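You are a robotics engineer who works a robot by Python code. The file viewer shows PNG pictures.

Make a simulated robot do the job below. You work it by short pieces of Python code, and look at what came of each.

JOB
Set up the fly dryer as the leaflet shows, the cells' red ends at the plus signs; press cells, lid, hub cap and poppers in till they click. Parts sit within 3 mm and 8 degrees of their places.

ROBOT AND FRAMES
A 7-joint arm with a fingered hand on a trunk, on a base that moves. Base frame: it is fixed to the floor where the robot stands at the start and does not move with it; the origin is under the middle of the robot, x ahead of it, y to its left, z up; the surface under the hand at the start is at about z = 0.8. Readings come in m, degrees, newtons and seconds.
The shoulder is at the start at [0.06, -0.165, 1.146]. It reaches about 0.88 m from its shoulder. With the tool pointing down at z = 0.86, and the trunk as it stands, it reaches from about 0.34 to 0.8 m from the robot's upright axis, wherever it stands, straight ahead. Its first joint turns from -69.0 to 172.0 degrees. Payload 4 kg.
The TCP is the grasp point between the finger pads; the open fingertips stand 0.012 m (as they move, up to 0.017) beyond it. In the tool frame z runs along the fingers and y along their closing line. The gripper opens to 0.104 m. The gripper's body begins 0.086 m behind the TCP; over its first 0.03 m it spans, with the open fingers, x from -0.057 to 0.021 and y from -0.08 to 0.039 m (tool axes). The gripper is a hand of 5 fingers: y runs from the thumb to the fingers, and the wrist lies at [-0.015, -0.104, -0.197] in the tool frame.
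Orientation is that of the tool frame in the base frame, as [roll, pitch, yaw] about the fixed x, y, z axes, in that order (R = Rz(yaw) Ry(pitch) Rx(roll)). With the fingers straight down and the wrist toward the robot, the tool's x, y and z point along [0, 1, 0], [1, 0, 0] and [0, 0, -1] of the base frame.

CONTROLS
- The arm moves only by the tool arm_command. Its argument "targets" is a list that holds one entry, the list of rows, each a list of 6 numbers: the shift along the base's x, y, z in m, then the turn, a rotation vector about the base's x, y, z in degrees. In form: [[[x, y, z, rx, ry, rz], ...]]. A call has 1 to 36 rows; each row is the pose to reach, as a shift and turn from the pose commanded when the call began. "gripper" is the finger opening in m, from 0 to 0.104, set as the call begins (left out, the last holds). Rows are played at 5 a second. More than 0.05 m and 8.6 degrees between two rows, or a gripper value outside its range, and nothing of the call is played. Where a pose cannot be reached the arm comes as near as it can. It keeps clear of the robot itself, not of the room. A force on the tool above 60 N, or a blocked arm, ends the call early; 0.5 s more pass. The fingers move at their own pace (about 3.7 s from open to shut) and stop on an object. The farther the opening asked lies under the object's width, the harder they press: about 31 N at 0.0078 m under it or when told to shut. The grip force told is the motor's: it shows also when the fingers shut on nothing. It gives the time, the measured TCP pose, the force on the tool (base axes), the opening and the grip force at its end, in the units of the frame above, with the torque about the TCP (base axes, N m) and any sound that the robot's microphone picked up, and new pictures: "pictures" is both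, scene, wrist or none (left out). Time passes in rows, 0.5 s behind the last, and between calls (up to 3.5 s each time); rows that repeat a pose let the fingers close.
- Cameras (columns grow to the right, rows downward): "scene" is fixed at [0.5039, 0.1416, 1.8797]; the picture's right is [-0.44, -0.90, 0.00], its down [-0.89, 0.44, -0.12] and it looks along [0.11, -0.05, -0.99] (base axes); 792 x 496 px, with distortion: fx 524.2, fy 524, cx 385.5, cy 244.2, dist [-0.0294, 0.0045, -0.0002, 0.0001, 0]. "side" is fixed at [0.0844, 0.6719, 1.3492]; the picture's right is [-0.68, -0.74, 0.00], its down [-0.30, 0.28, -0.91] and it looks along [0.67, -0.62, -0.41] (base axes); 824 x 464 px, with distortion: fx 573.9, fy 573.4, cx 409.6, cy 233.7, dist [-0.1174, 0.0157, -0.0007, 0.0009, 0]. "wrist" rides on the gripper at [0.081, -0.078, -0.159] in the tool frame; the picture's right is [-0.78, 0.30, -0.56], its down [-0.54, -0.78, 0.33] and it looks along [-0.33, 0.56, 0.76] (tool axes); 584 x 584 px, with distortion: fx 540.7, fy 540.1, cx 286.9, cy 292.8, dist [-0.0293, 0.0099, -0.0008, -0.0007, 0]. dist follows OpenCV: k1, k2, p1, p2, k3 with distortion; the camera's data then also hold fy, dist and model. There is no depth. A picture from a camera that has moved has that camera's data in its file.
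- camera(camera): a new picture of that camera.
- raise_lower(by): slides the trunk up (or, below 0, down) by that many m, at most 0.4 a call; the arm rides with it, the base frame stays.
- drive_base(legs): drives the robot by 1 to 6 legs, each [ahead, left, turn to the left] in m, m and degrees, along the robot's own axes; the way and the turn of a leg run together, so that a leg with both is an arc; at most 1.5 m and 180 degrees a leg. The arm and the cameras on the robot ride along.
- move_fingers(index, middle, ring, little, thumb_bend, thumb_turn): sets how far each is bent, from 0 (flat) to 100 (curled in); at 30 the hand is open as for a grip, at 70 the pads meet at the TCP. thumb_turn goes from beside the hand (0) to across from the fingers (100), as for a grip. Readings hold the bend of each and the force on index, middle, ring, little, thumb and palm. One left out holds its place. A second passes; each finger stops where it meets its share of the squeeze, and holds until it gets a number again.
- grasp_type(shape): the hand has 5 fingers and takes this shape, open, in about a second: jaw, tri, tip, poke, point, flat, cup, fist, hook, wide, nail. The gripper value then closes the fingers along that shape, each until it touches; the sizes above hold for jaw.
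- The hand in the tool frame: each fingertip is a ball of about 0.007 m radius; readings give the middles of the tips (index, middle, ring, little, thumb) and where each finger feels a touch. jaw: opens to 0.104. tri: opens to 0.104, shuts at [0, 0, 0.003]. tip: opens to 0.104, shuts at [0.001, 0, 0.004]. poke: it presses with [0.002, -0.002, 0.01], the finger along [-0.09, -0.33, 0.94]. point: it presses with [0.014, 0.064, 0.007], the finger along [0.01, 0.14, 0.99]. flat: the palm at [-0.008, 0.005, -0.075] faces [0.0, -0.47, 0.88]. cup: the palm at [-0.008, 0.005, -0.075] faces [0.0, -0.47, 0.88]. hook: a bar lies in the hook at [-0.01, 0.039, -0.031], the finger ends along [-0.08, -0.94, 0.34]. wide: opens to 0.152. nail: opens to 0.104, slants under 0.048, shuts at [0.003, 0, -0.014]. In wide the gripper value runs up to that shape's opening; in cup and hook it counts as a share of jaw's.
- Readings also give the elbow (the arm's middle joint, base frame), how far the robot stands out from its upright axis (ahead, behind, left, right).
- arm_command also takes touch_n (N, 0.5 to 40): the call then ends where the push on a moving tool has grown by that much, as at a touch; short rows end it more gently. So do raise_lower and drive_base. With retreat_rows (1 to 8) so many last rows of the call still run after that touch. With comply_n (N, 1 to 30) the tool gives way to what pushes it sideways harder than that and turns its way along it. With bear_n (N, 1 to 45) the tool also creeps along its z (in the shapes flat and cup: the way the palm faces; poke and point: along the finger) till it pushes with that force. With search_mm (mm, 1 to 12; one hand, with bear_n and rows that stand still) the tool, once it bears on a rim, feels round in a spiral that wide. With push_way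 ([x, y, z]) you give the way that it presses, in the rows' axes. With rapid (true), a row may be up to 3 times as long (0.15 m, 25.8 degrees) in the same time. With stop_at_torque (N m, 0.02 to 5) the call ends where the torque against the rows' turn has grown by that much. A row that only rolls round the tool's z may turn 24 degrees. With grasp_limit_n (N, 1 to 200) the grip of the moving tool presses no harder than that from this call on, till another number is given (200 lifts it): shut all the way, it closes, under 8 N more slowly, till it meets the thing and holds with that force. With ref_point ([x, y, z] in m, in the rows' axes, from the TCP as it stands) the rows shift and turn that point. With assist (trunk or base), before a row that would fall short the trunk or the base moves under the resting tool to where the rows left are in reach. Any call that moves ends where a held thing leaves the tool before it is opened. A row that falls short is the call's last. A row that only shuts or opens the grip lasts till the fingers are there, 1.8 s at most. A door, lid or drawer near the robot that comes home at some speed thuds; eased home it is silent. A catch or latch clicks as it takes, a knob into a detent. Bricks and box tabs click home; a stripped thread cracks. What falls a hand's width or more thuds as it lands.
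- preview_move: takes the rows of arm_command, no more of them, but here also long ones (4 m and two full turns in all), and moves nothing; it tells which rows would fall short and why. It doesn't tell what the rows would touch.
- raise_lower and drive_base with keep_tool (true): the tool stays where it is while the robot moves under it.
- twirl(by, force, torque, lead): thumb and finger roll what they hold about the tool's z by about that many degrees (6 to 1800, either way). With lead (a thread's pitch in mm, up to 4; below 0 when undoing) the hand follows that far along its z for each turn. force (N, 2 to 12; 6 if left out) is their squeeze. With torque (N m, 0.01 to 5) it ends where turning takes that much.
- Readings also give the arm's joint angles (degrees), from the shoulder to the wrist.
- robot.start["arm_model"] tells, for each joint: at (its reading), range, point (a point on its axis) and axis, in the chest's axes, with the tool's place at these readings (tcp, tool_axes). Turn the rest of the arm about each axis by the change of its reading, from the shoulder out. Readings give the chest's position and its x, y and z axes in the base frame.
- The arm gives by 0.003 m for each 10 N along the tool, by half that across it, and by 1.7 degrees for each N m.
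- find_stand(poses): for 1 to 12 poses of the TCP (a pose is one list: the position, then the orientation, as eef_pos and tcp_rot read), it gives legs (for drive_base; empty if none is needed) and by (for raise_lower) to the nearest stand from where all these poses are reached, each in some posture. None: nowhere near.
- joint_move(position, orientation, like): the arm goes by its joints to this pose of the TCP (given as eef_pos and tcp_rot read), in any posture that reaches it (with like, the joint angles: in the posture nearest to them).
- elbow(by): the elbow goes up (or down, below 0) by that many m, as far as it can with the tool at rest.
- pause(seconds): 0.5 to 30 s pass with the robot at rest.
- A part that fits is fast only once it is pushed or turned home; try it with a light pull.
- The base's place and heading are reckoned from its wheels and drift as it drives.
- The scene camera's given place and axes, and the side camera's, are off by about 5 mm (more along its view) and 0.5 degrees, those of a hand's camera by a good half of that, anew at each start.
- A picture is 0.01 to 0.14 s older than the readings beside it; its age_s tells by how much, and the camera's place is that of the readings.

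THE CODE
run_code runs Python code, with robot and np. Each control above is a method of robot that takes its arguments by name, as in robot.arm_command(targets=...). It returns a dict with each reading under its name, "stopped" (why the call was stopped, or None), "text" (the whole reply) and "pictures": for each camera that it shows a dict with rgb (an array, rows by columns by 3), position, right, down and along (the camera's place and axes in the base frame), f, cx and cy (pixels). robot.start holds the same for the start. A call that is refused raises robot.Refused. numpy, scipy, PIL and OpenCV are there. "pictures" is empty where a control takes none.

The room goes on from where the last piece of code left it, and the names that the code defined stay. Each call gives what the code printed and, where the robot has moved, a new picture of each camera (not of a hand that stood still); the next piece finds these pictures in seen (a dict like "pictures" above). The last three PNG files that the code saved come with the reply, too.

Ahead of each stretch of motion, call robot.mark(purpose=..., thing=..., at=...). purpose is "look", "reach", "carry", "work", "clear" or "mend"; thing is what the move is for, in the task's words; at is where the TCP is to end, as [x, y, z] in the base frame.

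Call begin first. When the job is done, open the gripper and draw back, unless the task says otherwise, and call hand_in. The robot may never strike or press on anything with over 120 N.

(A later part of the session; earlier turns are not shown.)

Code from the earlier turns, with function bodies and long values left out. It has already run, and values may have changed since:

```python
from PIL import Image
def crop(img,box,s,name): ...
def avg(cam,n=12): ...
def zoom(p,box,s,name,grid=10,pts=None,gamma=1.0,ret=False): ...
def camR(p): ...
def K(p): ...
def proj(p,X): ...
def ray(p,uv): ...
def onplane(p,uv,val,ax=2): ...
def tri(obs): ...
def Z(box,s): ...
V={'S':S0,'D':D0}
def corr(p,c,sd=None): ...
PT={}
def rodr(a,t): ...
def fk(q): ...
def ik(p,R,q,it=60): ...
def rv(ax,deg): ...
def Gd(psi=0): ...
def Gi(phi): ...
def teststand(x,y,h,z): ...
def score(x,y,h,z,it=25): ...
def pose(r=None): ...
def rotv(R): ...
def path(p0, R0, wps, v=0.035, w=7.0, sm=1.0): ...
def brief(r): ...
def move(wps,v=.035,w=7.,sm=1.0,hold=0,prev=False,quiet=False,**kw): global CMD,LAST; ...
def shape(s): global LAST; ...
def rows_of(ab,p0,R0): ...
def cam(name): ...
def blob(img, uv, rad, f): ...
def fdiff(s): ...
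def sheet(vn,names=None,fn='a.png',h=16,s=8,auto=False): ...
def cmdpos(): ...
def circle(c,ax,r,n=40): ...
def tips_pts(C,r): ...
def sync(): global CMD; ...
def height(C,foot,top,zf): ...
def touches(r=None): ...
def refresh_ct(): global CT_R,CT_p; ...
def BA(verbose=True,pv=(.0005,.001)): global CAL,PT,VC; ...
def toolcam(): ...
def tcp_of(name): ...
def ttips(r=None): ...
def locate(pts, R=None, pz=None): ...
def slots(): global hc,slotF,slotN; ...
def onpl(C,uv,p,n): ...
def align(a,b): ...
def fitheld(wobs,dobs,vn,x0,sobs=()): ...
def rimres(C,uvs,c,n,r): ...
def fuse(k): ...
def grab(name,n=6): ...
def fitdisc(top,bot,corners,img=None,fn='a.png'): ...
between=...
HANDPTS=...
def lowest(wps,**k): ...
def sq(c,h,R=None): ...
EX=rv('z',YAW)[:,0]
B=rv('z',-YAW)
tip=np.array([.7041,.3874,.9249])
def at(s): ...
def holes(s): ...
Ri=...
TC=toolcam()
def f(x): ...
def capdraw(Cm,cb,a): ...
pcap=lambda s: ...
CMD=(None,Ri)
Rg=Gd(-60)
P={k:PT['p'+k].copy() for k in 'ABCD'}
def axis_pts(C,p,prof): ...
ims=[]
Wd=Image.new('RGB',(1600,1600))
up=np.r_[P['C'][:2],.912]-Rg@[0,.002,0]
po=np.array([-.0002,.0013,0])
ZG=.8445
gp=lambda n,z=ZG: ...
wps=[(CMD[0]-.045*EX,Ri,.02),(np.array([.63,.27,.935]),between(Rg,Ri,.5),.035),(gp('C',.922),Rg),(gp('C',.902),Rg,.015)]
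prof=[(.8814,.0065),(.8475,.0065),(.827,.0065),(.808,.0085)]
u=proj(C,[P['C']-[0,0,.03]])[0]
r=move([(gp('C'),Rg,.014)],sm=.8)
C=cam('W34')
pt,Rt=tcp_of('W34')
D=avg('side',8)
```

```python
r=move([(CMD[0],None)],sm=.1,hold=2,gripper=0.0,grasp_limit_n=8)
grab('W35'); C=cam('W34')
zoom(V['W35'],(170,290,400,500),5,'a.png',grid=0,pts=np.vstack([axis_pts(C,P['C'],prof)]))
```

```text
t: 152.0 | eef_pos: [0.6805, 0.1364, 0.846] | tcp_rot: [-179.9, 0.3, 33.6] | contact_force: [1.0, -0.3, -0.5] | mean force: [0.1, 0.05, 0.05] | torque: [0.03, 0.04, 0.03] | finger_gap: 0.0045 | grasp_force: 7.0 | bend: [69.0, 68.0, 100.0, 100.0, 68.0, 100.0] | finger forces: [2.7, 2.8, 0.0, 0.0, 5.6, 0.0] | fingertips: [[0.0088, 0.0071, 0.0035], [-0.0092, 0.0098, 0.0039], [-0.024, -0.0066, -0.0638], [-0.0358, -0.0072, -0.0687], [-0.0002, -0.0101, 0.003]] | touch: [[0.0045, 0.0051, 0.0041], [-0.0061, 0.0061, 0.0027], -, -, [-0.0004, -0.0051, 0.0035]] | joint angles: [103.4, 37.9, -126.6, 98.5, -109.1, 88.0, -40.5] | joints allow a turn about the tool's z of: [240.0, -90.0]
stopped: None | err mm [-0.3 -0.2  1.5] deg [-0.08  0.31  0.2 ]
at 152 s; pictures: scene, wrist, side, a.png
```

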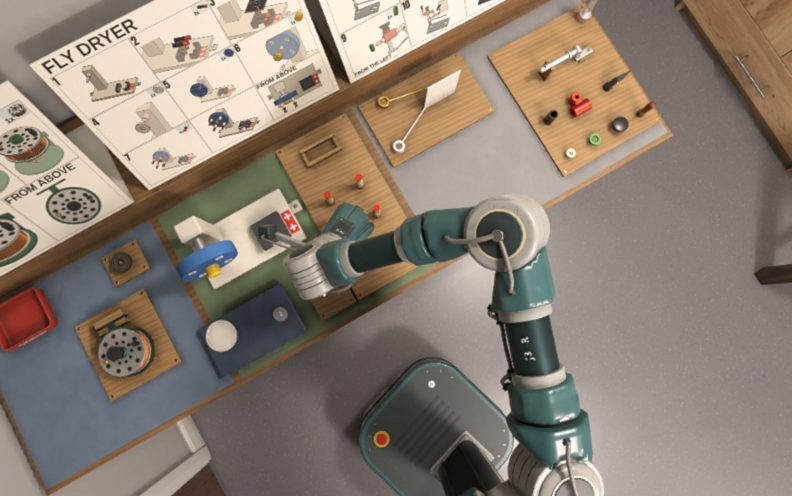

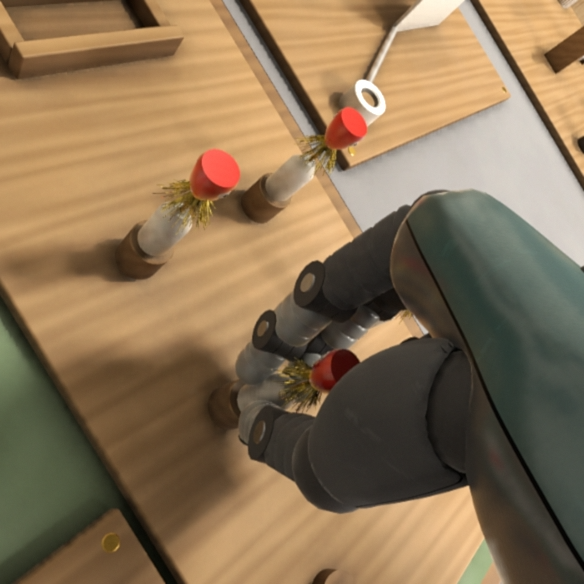

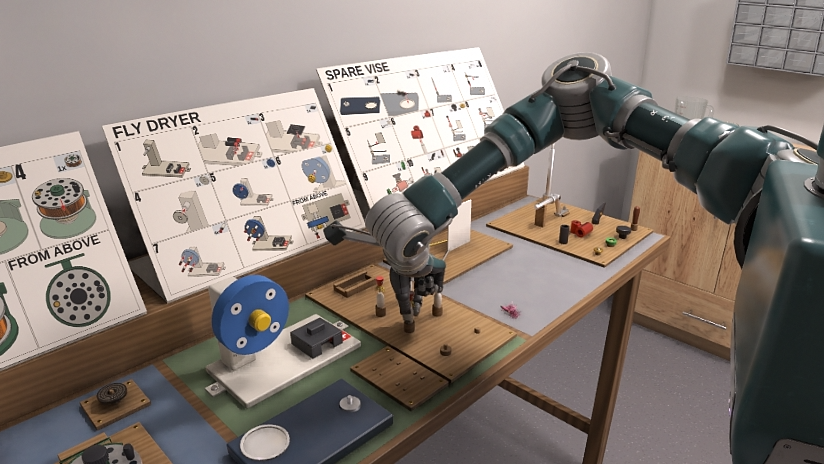

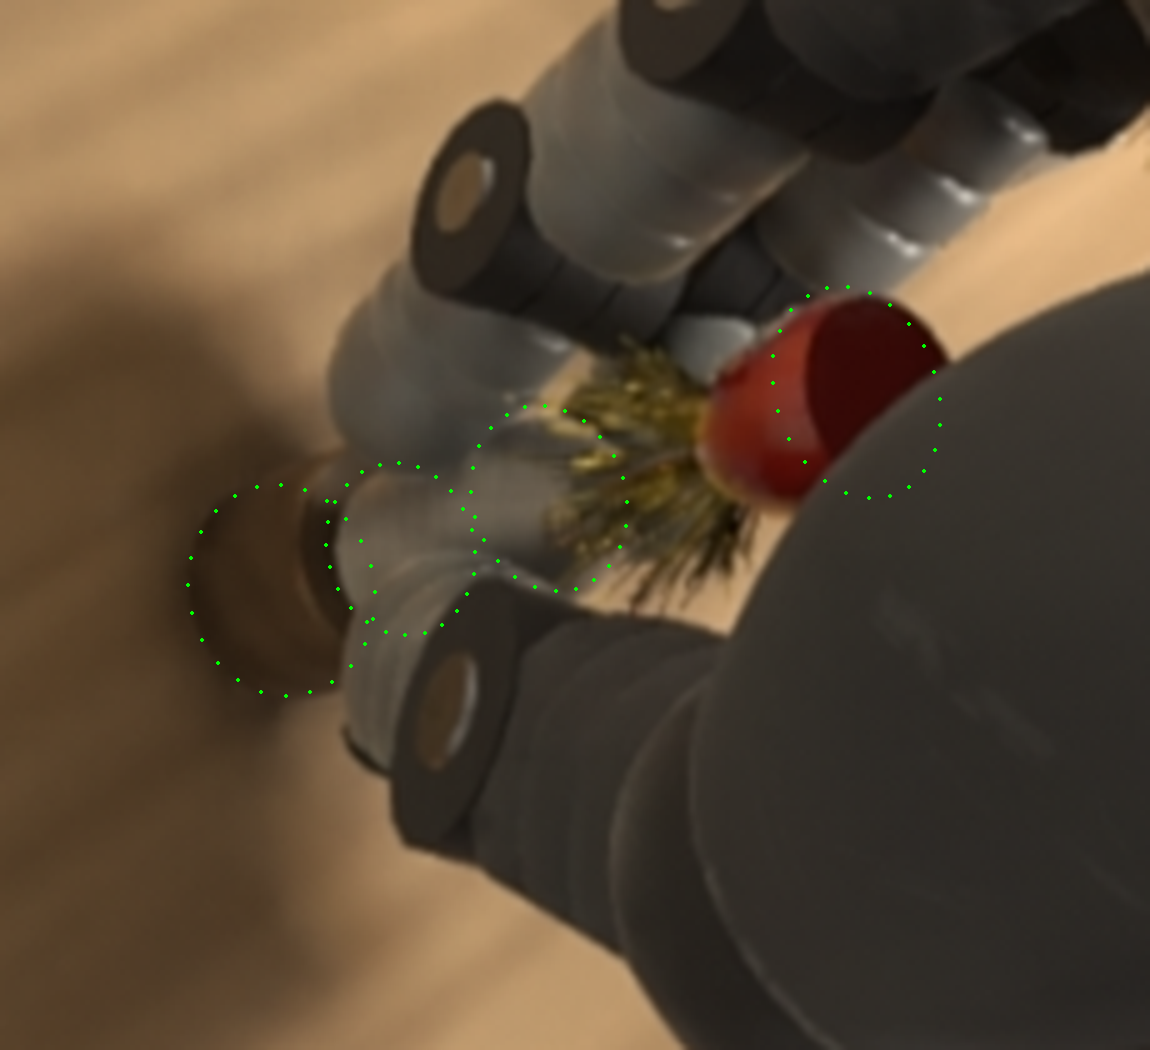

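```python
H=holes(.0107); HN=dict(zip(('TL','TR','BL','BR'),H))
robot.mark(purpose='carry',thing='popper',at=(HN['TR']-.018*EX).tolist())
r=move([(gp('C',ZG+.022),Rg,.007),(gp('C',ZG+.05),Rg,.015)],sm=.6)
grab('W36'); C=cam('W34')
zoom(V['W36'],(170,290,400,500),5,'a.png',grid=0,pts=np.vstack([axis_pts(C,P['C'],prof[:3])]))
D=avg('side',12); zoom(D,(380,255,440,340),12,'b.png',grid=5,gamma=.7)
```

```text
t: 153.9 | eef_pos: [0.6809, 0.1363, 0.8939] | tcp_rot: [-179.9, 0.3, 33.6] | contact_force: [-0.2, -0.2, -0.2] | torque: [0.03, 0.01, -0.02] | finger_gap: 0.0044 | grasp_force: 8.2 | bend: [69.0, 68.0, 100.0, 100.0, 68.0, 100.0] | finger forces: [3.7, 4.0, 0.0, 0.0, 6.5, 0.0] | fingertips: [[0.0088, 0.0071, 0.0035], [-0.0092, 0.0098, 0.0039], [-0.0251, -0.0053, -0.0645], [-0.0372, -0.0059, -0.0699], [-0.0002, -0.0101, 0.003]] | touch: [[0.0043, 0.0047, 0.0041], [-0.0056, 0.0074, 0.0027], -, -, [0.0, -0.0048, 0.0032]] | joint angles: [108.6, 39.6, -124.5, 100.5, -106.0, 92.1, -43.7] | joints allow a turn about the tool's z of: [240.0, -100.0]
stopped: None | err mm [ 0.1 -0.3 -0.6] deg [-0.08  0.31  0.2 ]
at 154 s; pictures: scene, wrist, side, a.png, b.png
```

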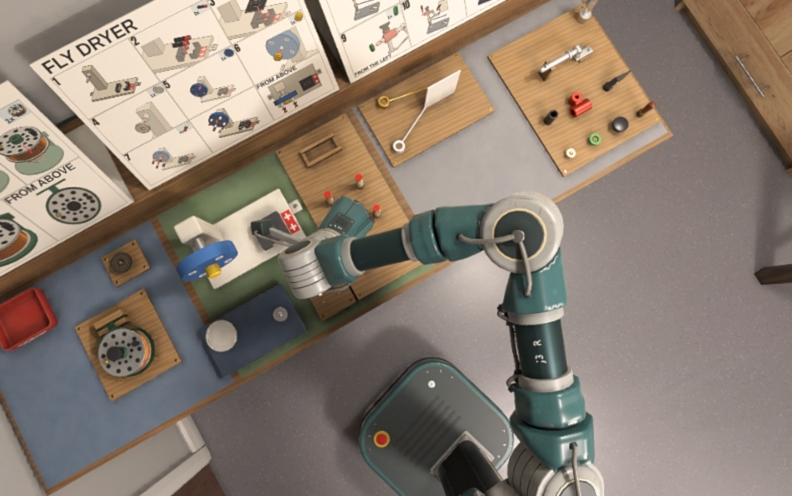

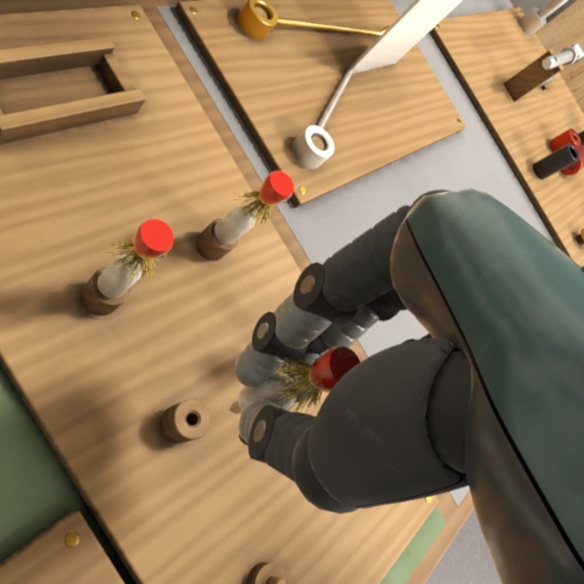

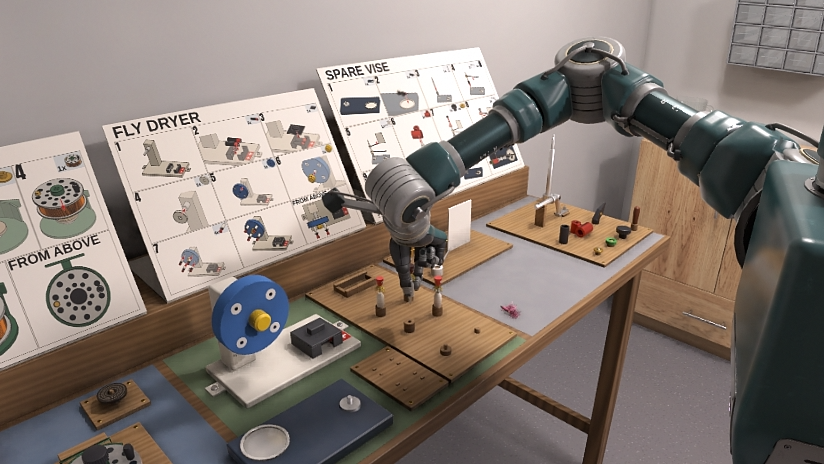

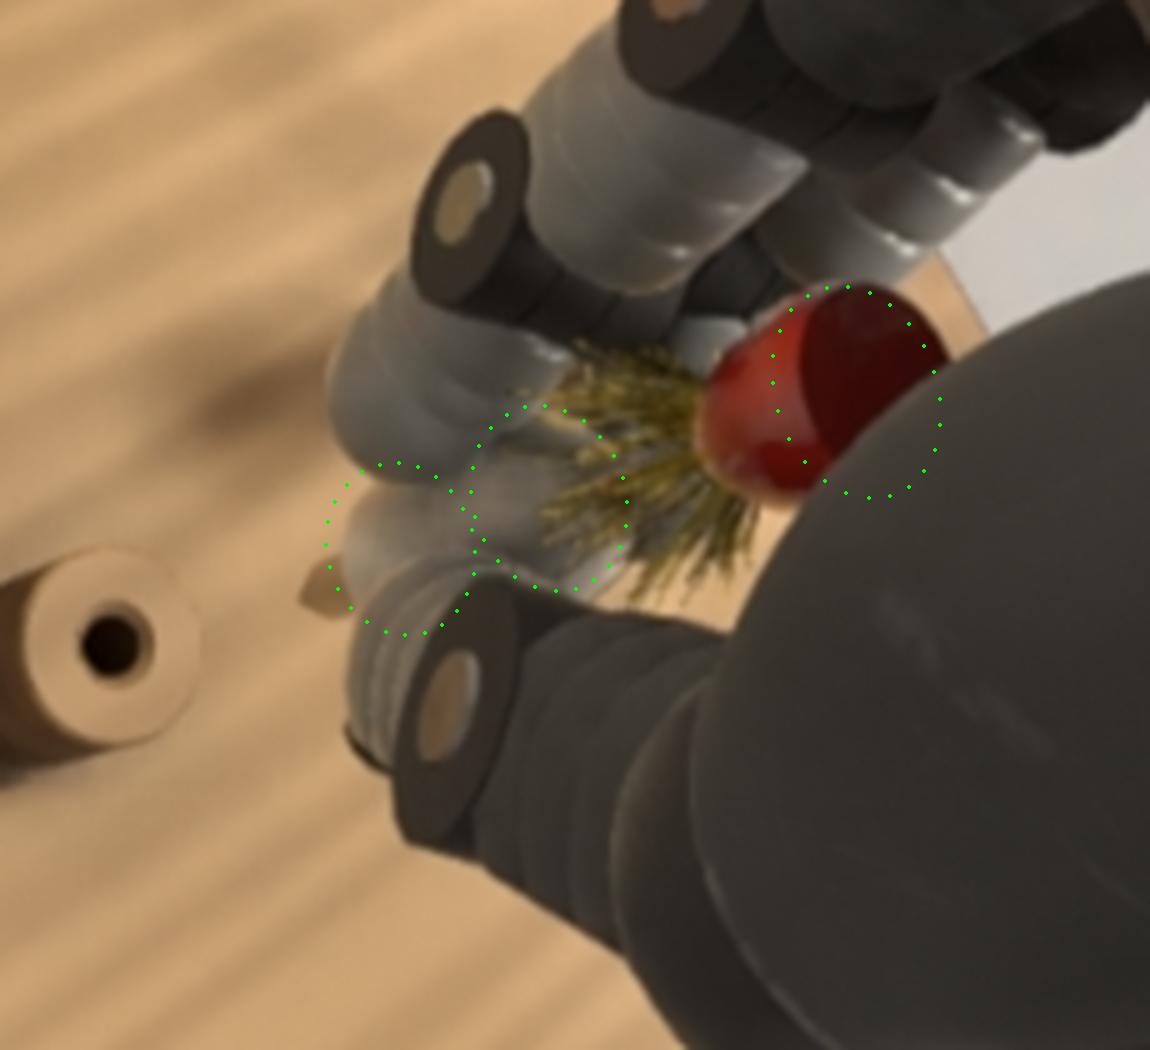

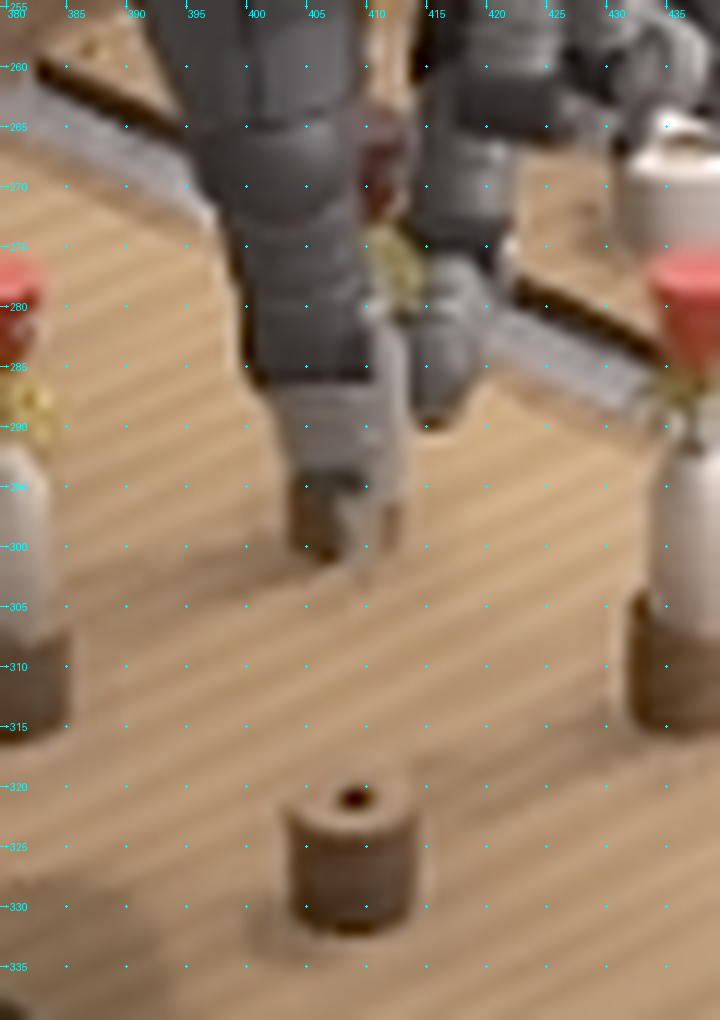

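```python
z=Z((170,290),5); C=cam('W36'); pt,Rt=tcp_of('W36'); ez=np.array([0,0,1.])
X,res=tri([(C,z(298,596)),(VC['D'],(409.5,303.3))]); print('tip tool',Rt.T@(X-pt),res)
p34,R34=tcp_of('W34'); ztop=(R34.T@(P['C']-p34))[2]; print('ztop',ztop)
hd=onpl(TC,z(883,386),ez*ztop,ez); bb=onpl(TC,z(417,560),ez*(ztop+.0544),ez); print(hd,bb)
ax=(bb-hd)/np.linalg.norm(bb-hd); print(np.degrees(ax))
for L in(.012,.013,.014,.015,.016,.017): print(L,onpl(TC,z(298,596),ez*(ztop+.0544+L),ez),bb+ax*L)
zoom(V['W36'],(220,380,270,430),18,'a.png',grid=5)
zoom(D,(398,285,420,310),36,'b.png',grid=2,gamma=.9)
```

```text
tip tool [-0.0011  0.0009  0.0337] [array([ 1.1, -0.2]), array([-0.2,  0.2])]
ztop -0.036565783526553104
[-0.0024  0.0029 -0.0366] [-0.0021  0.0015  0.0178]
[ 0.2941 -1.4691 57.2762]
0.012 [ 0.0009 -0.001   0.0298] [-0.0021  0.0012  0.0298]
0.013 [ 0.0005 -0.0006  0.0308] [-0.0021  0.0011  0.0308]
0.014 [ 0.0001 -0.0002  0.0318] [-0.0021  0.0011  0.0318]
0.015 [-0.0003  0.0002  0.0328] [-0.0021  0.0011  0.0328]
0.016 [-0.0007  0.0006  0.0338] [-0.0021  0.0011  0.0338]
0.017 [-0.0011  0.001   0.0348] [-0.0021  0.001   0.0348]
at 154 s; pictures: a.png, b.png
```

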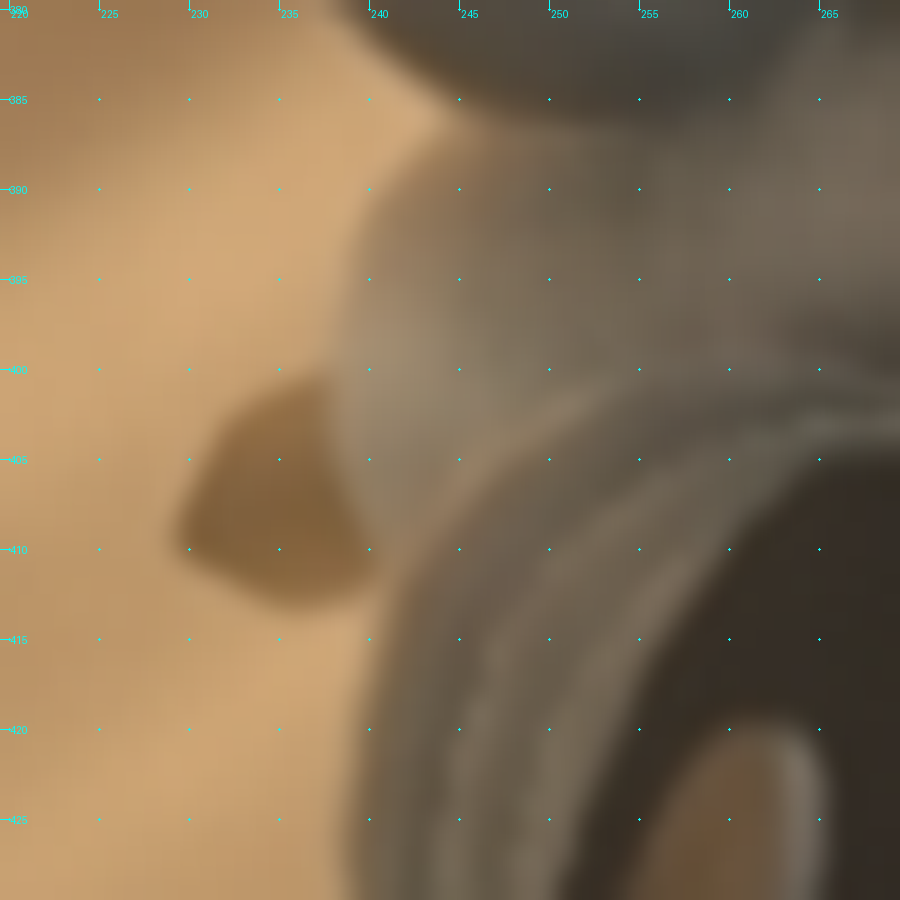

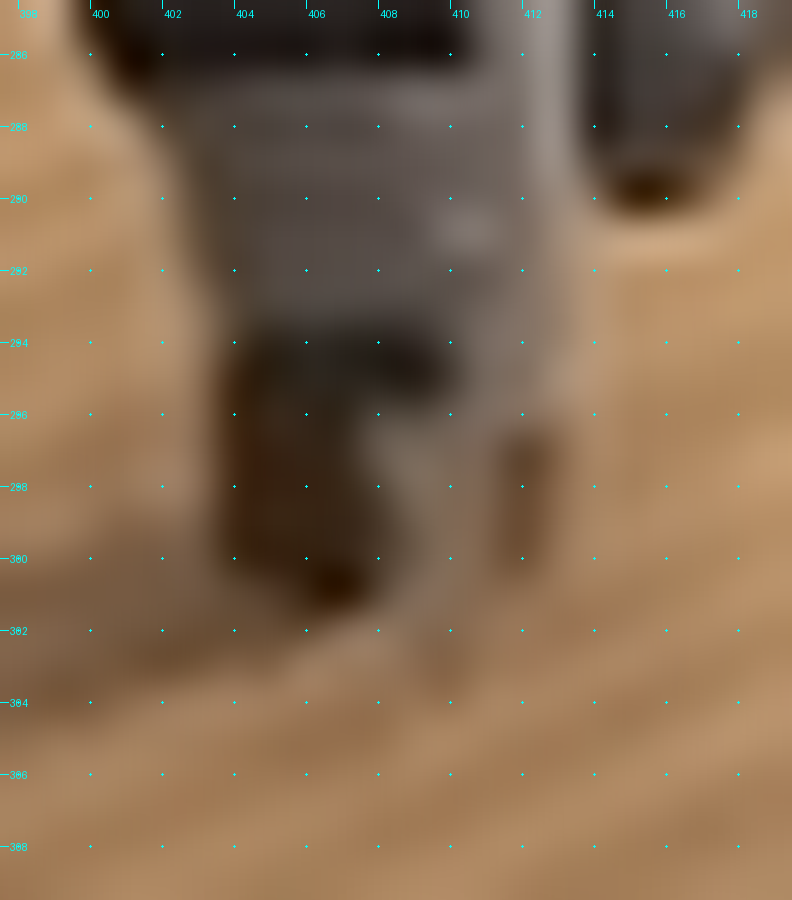

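```python
LP=.073
ptip=onpl(TC,(230,409),ez*(ztop+LP),ez); ax=(ptip-hd)/np.linalg.norm(ptip-hd); print(ptip,np.degrees(ax))
Rp=align(Ri@ax,EX)@Ri; print(Rp@ax,rotv(Rp@Ri.T))
pin=lambda h,s: h+s*EX-Rp@ptip
wps=[(np.array([.665,.16,.92]),between(Rg,Rp,.1),.03),(np.array([.625,.27,.948]),between(Rg,Rp,.65)),(pin(HN['TR'],-.045),Rp),(pin(HN['TR'],-.010),Rp,.014)]
lowest(wps); move(wps,prev=True)
```

```text
[-0.0022  0.0017  0.0364] [ 0.1583 -0.9091 57.2883]
[0.9982 0.0593 0.    ] [-0.0514  0.865  -0.3175]
lowest z of wrist, cam, knuckles.. [1.0406 1.06   0.8829 0.918  0.8928 1.0095 0.997 ] max x [0.6066 0.7022 0.6555 0.7239 0.6491 0.6505 0.5846]
22 rows; every row is in reach
fingertips at the last pose, as now bent (base frame): [[0.675, 0.347, 0.953], [0.674, 0.361, 0.942], [0.604, 0.378, 0.948], [0.598, 0.389, 0.943], [0.673, 0.363, 0.964]]
at 154 s; pictures: scene, wrist, side
```

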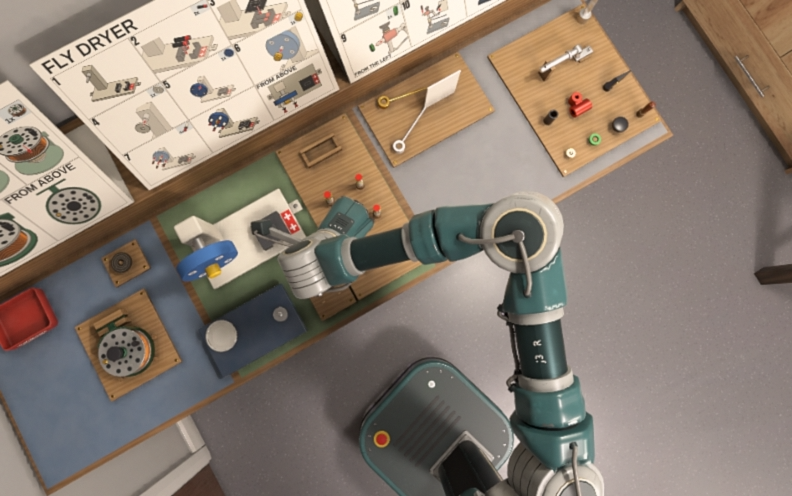

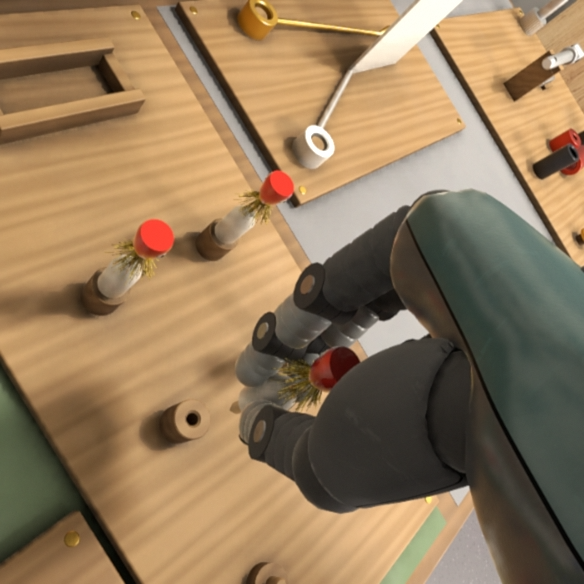

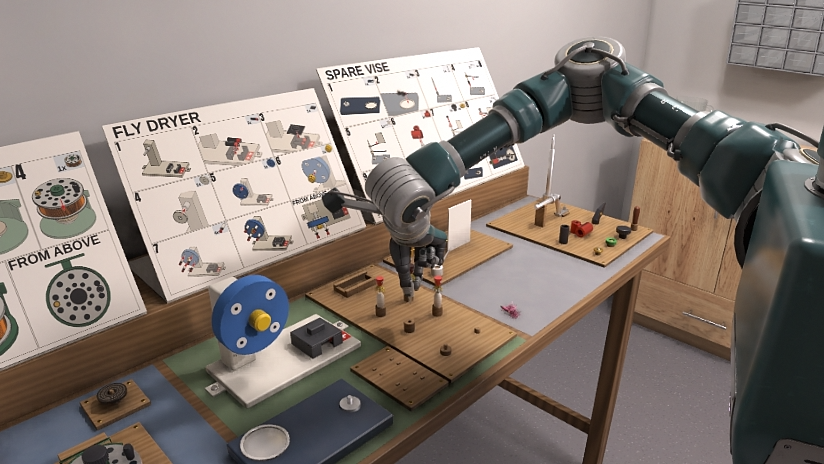

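```python
zoom(D,(205,268,295,358),10,'c.png',grid=0,pts=np.vstack([proj(VC['D'],H),proj(VC['D'],circle(tip+.0107*EX,EX,.013)),proj(VC['D'],circle(tip-.0073*EX,EX,.010))]))
r=move(wps)
def lookhole(name,h):
    grab(name); C=cam(name); pt,Rt=tcp_of(name)
    zoom(V[name],(180,330,380,460),6,'a.png',grid=0,pts=np.vstack([proj(C,H),proj(TC,[ptip]),proj(TC,circle(hd,ax,.0065,24))]))
    S=avg('scene',8); u=proj(VC['S'],[h])[0]
    zoom(S,(u[0]-25,u[1]-15,u[0]+45,u[1]+55),12,'b.png',grid=0,pts=proj(VC['S'],[h,pt+Rt@ptip,pt+Rt@hd]))
    print('hole px',proj(C,[h]),'tip-hole',B@(pt+Rt@ptip-h)*1e3,'pt-CMD',(pt-CMD[0])*1e3)
lookhole('W37',HN['TR'])
```

```text
t: 158.5 | eef_pos: [0.6712, 0.3584, 0.9558] | tcp_rot: [-91.1, -30.2, -86.2] | contact_force: [-0.3, 0.6, -0.1] | torque: [0.01, -0.02, 0.04] | finger_gap: 0.0044 | grasp_force: 8.4 | bend: [70.0, 68.0, 100.0, 100.0, 68.0, 100.0] | finger forces: [4.5, 4.3, 0.0, 0.0, 7.0, 0.1] | fingertips: [[0.0091, 0.0058, 0.0042], [-0.0092, 0.0098, 0.0039], [-0.0251, -0.0053, -0.0645], [-0.0372, -0.0059, -0.0699], [-0.0011, -0.0093, 0.0036]] | touch: [[0.003, 0.0062, 0.0037], [-0.0052, 0.0057, 0.0019], -, -, [-0.001, -0.0054, 0.0034]] | joint angles: [97.6, 8.1, -116.4, 95.3, -130.9, 100.1, 92.9] | joints allow a turn about the tool's z of: [70.0, -70.0]
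stopped: None | err mm [1.1 0.9 0.8] deg [-0.21  0.07  0.17]
hole px [[219.9029 410.7719]] tip-hole [-9.0778  0.581   0.6526] pt-CMD [0.8922 0.6081 0.6959]
at 159 s; pictures: scene, wrist, side, c.png, a.png, b.png
```

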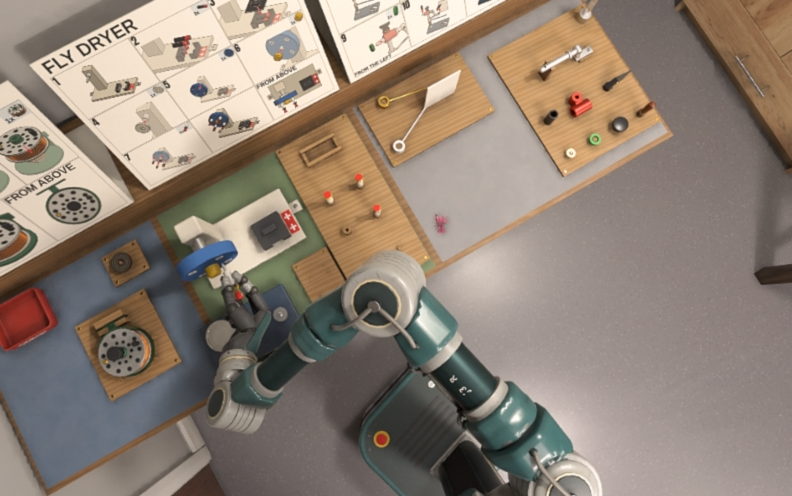

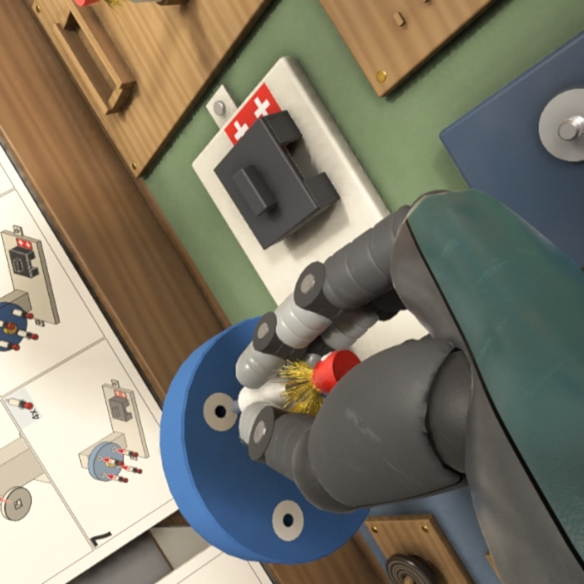

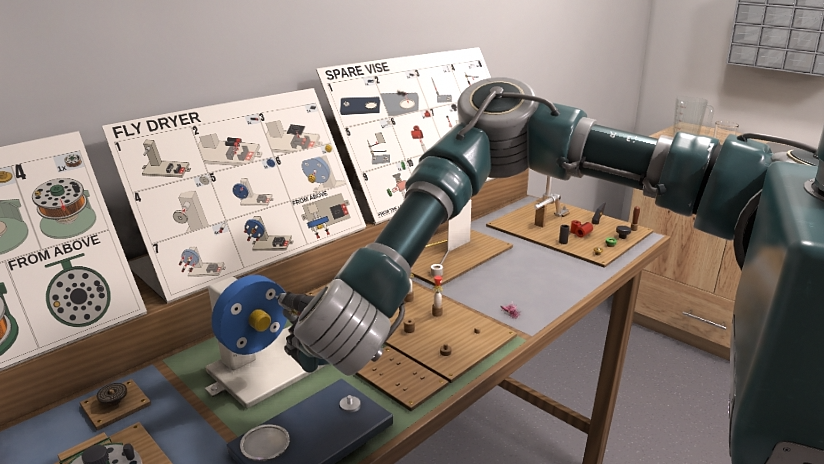

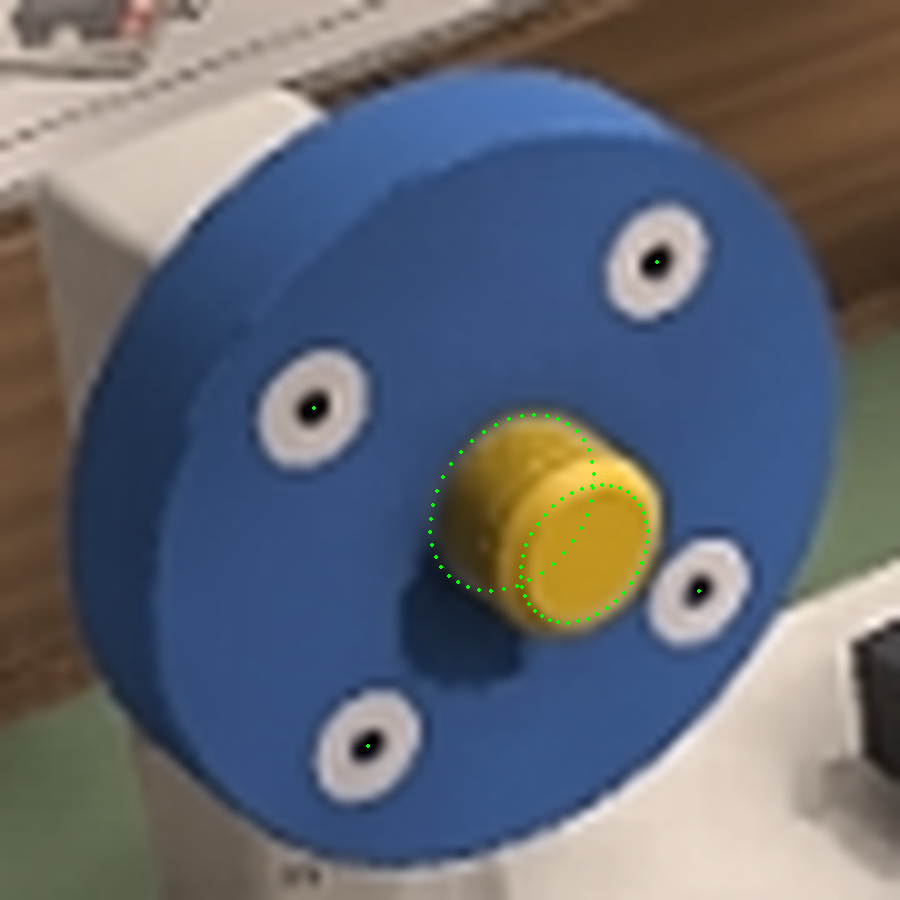

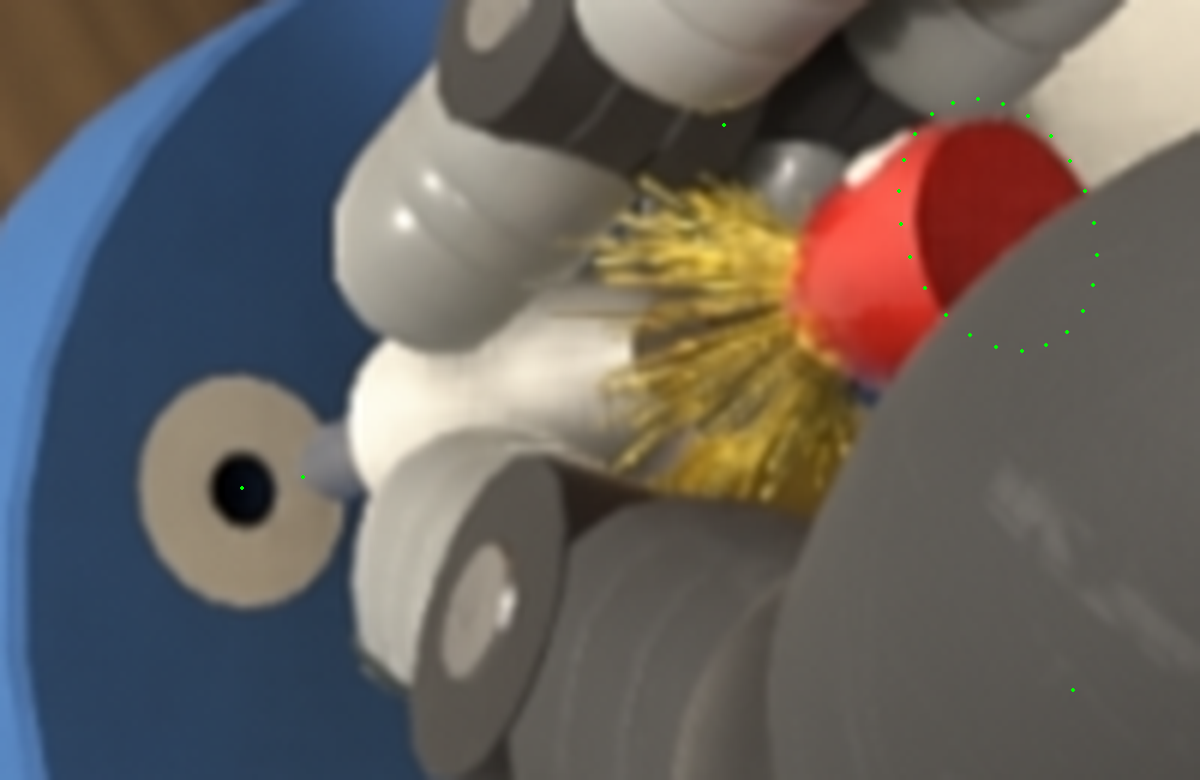

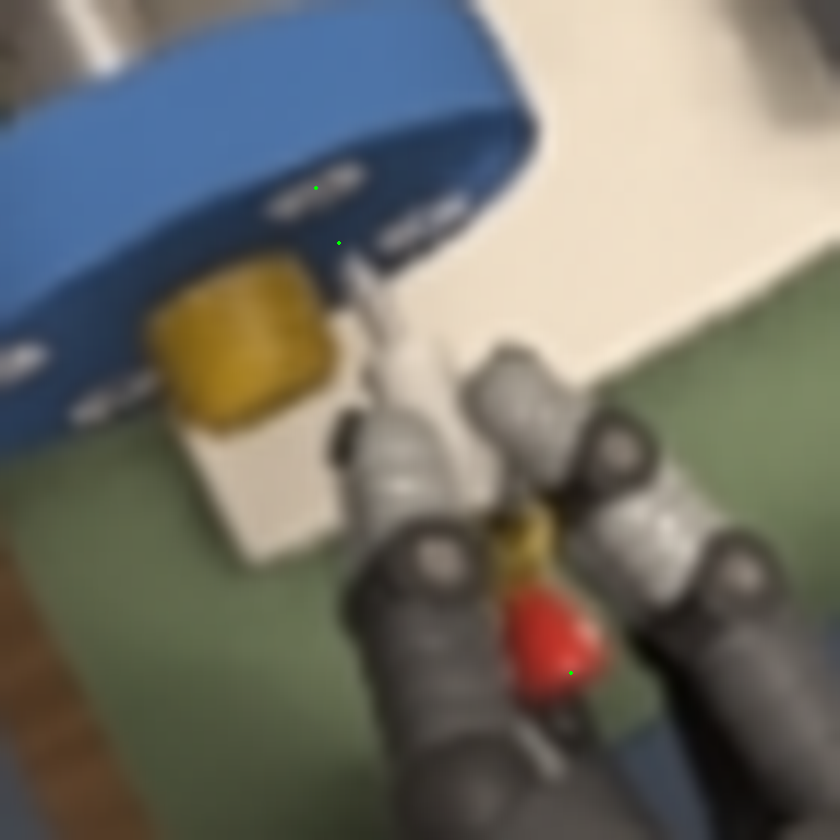

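```python
def setpop(tip_px,hd_px):
    global ptip,hd,ax,Rp
    hd=onpl(TC,hd_px,ez*ztop,ez); ptip=onpl(TC,tip_px,ez*(ztop+LP),ez); ax=(ptip-hd)/np.linalg.norm(ptip-hd); Rp=align(Ri@ax,EX)@Ri
    print('tip',ptip*1e3,'head',hd*1e3,'tilt',np.degrees(ax[:2]))
z6=Z((180,330),6)
setpop(z6(303,470),z6(1018,246))
pt,Rt=tcp_of('W37'); off=pt-CMD[0]
h=onpl(cam('W37'),z6(243,490),HN['TR'],EX); print((h-HN['TR'])*1e3); h=h-off
r=move([(pin(h,-.004),Rp,.005),(pin(h,.0205),Rp,.004)],sm=.2,touch_n=3.5)
p,R=pose(); print('tip',B@(p+R@ptip-HN['TR'])*1e3)
zoom(avg('wrist',3),(180,330,380,460),6,'a.png',grid=0,pts=np.vstack([proj(TC,[ptip]),proj(TC,circle(hd,ax,.0065,24))]))
```

```text
tip [-2.0277  2.1517 36.4342] head [ -3.8538   2.3429 -36.5658] tilt [ 1.4328 -0.15  ]
[-0.0094  0.1575  0.0588]
t: 160.5 | eef_pos: [0.6986, 0.3577, 0.9556] | tcp_rot: [-91.3, -30.1, -84.9] | contact_force: [-0.9, 0.6, -0.5] | torque: [0.02, 0.01, 0.02] | finger_gap: 0.004 | grasp_force: 8.4 | bend: [70.0, 68.0, 100.0, 100.0, 68.0, 100.0] | finger forces: [4.9, 6.0, 0.0, 0.0, 7.5, 0.0] | fingertips: [[0.0091, 0.0058, 0.0042], [-0.0092, 0.0098, 0.0039], [-0.0251, -0.0053, -0.0645], [-0.0372, -0.0059, -0.0699], [0.0001, -0.0111, 0.0035]] | touch: [[0.0045, 0.005, 0.0038], [-0.0051, 0.0065, 0.0047], -, -, [0.0004, -0.0053, 0.0032]] | joint angles: [97.7, 9.5, -117.1, 92.0, -132.4, 95.6, 89.0] | joints allow a turn about the tool's z of: [70.0, -70.0] | heard: snap
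stopped: None | err mm [-1.1 -0.6  0.9] deg [-0.14  0.27 -0.12]
tip [18.4006 -0.9816  0.1069]
at 160 s; pictures: scene, wrist, side, a.png
```

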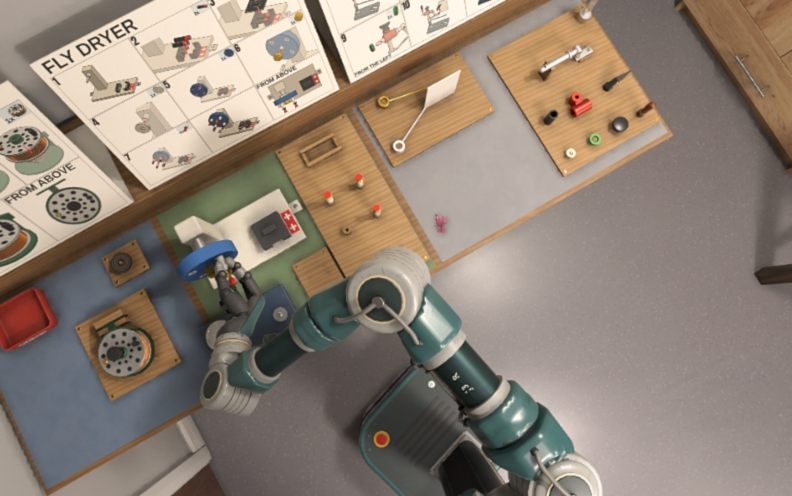

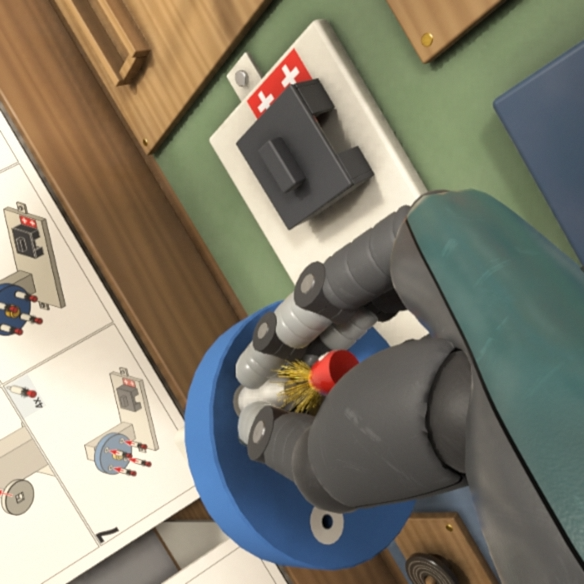

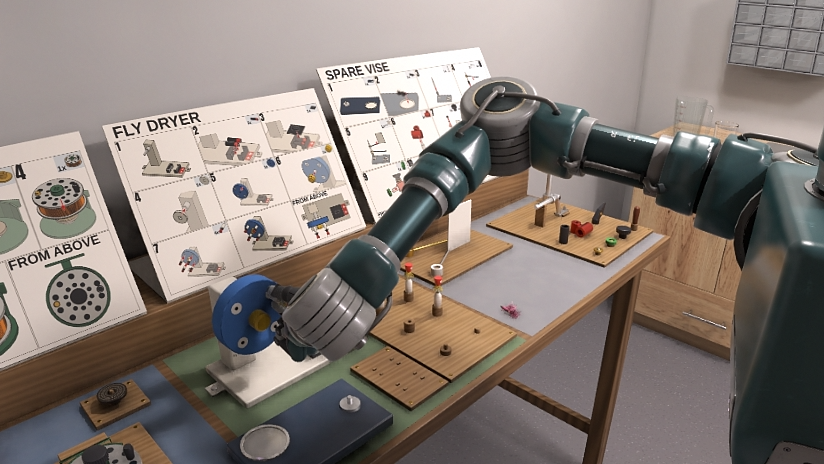

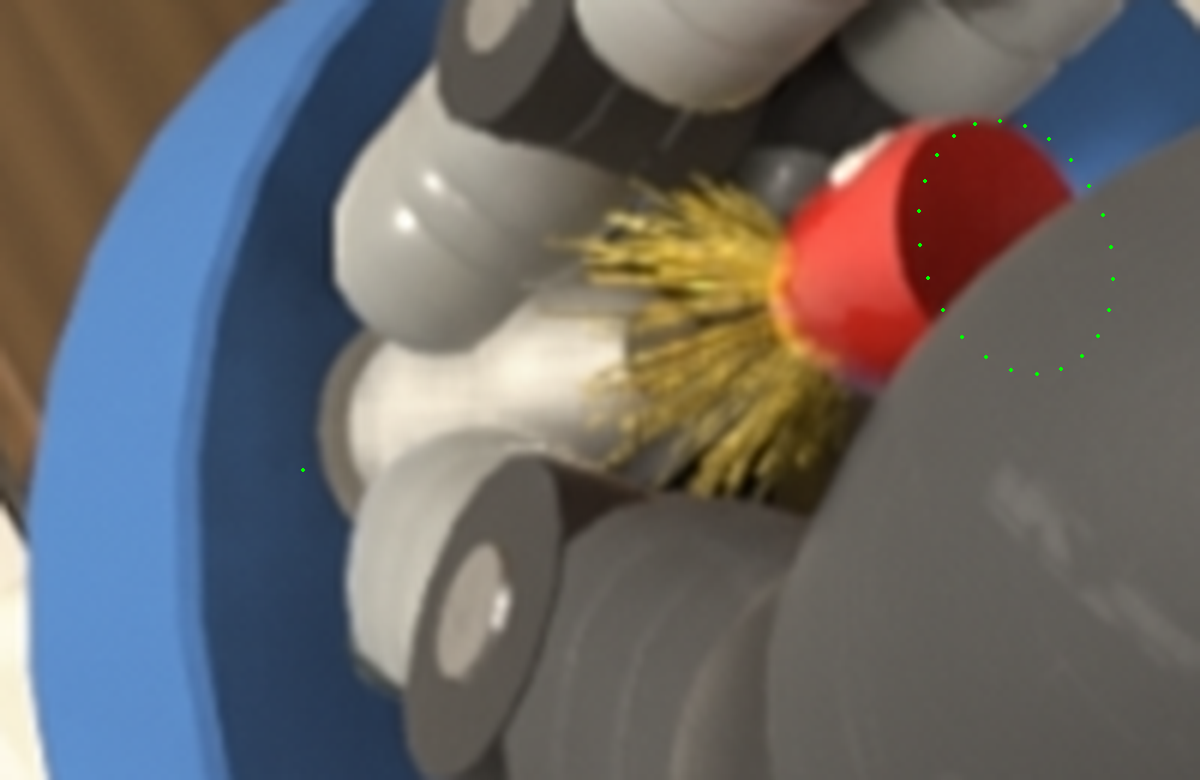

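```python
robot.mark(purpose='work',thing='popper',at=pin(h,.0175).tolist())
r=move([(pin(h,.0175),Rp,.004)],sm=.1,hold=2)
p,R=pose(); print('tip',B@(p+R@ptip-HN['TR'])*1e3)
zoom(avg('wrist',3),(180,330,380,460),6,'a.png',grid=0,pts=np.vstack([proj(TC,[ptip]),proj(TC,circle(hd,ax,.0065,24))]))
```

```text
t: 161.2 | eef_pos: [0.698, 0.3595, 0.9549] | tcp_rot: [-91.3, -30.1, -84.8] | contact_force: [1.4, 1.0, -1.2] | mean force: [-0.03, 0.86, -0.9] | torque: [0.0, 0.0, -0.02] | finger_gap: 0.0039 | grasp_force: 7.8 | bend: [70.0, 68.0, 100.0, 100.0, 68.0, 100.0] | finger forces: [4.5, 5.5, 0.0, 0.0, 7.1, 0.0] | fingertips: [[0.0091, 0.0058, 0.0042], [-0.0092, 0.0098, 0.0039], [-0.0251, -0.0053, -0.0645], [-0.0372, -0.0059, -0.0699], [0.0001, -0.0111, 0.0035]] | touch: [[0.0041, 0.0034, 0.0039], [-0.0049, 0.0059, 0.0035], -, -, [0.0001, -0.0048, 0.0028]] | joint angles: [97.7, 9.5, -117.1, 92.4, -132.5, 95.9, 89.3] | joints allow a turn about the tool's z of: [70.0, -70.0]
stopped: None | err mm [1.3 1.4 0.2] deg [-0.14  0.27 -0.02]
tip [17.906   0.9142 -0.5931]
at 161 s; pictures: scene, wrist, side, a.png
```

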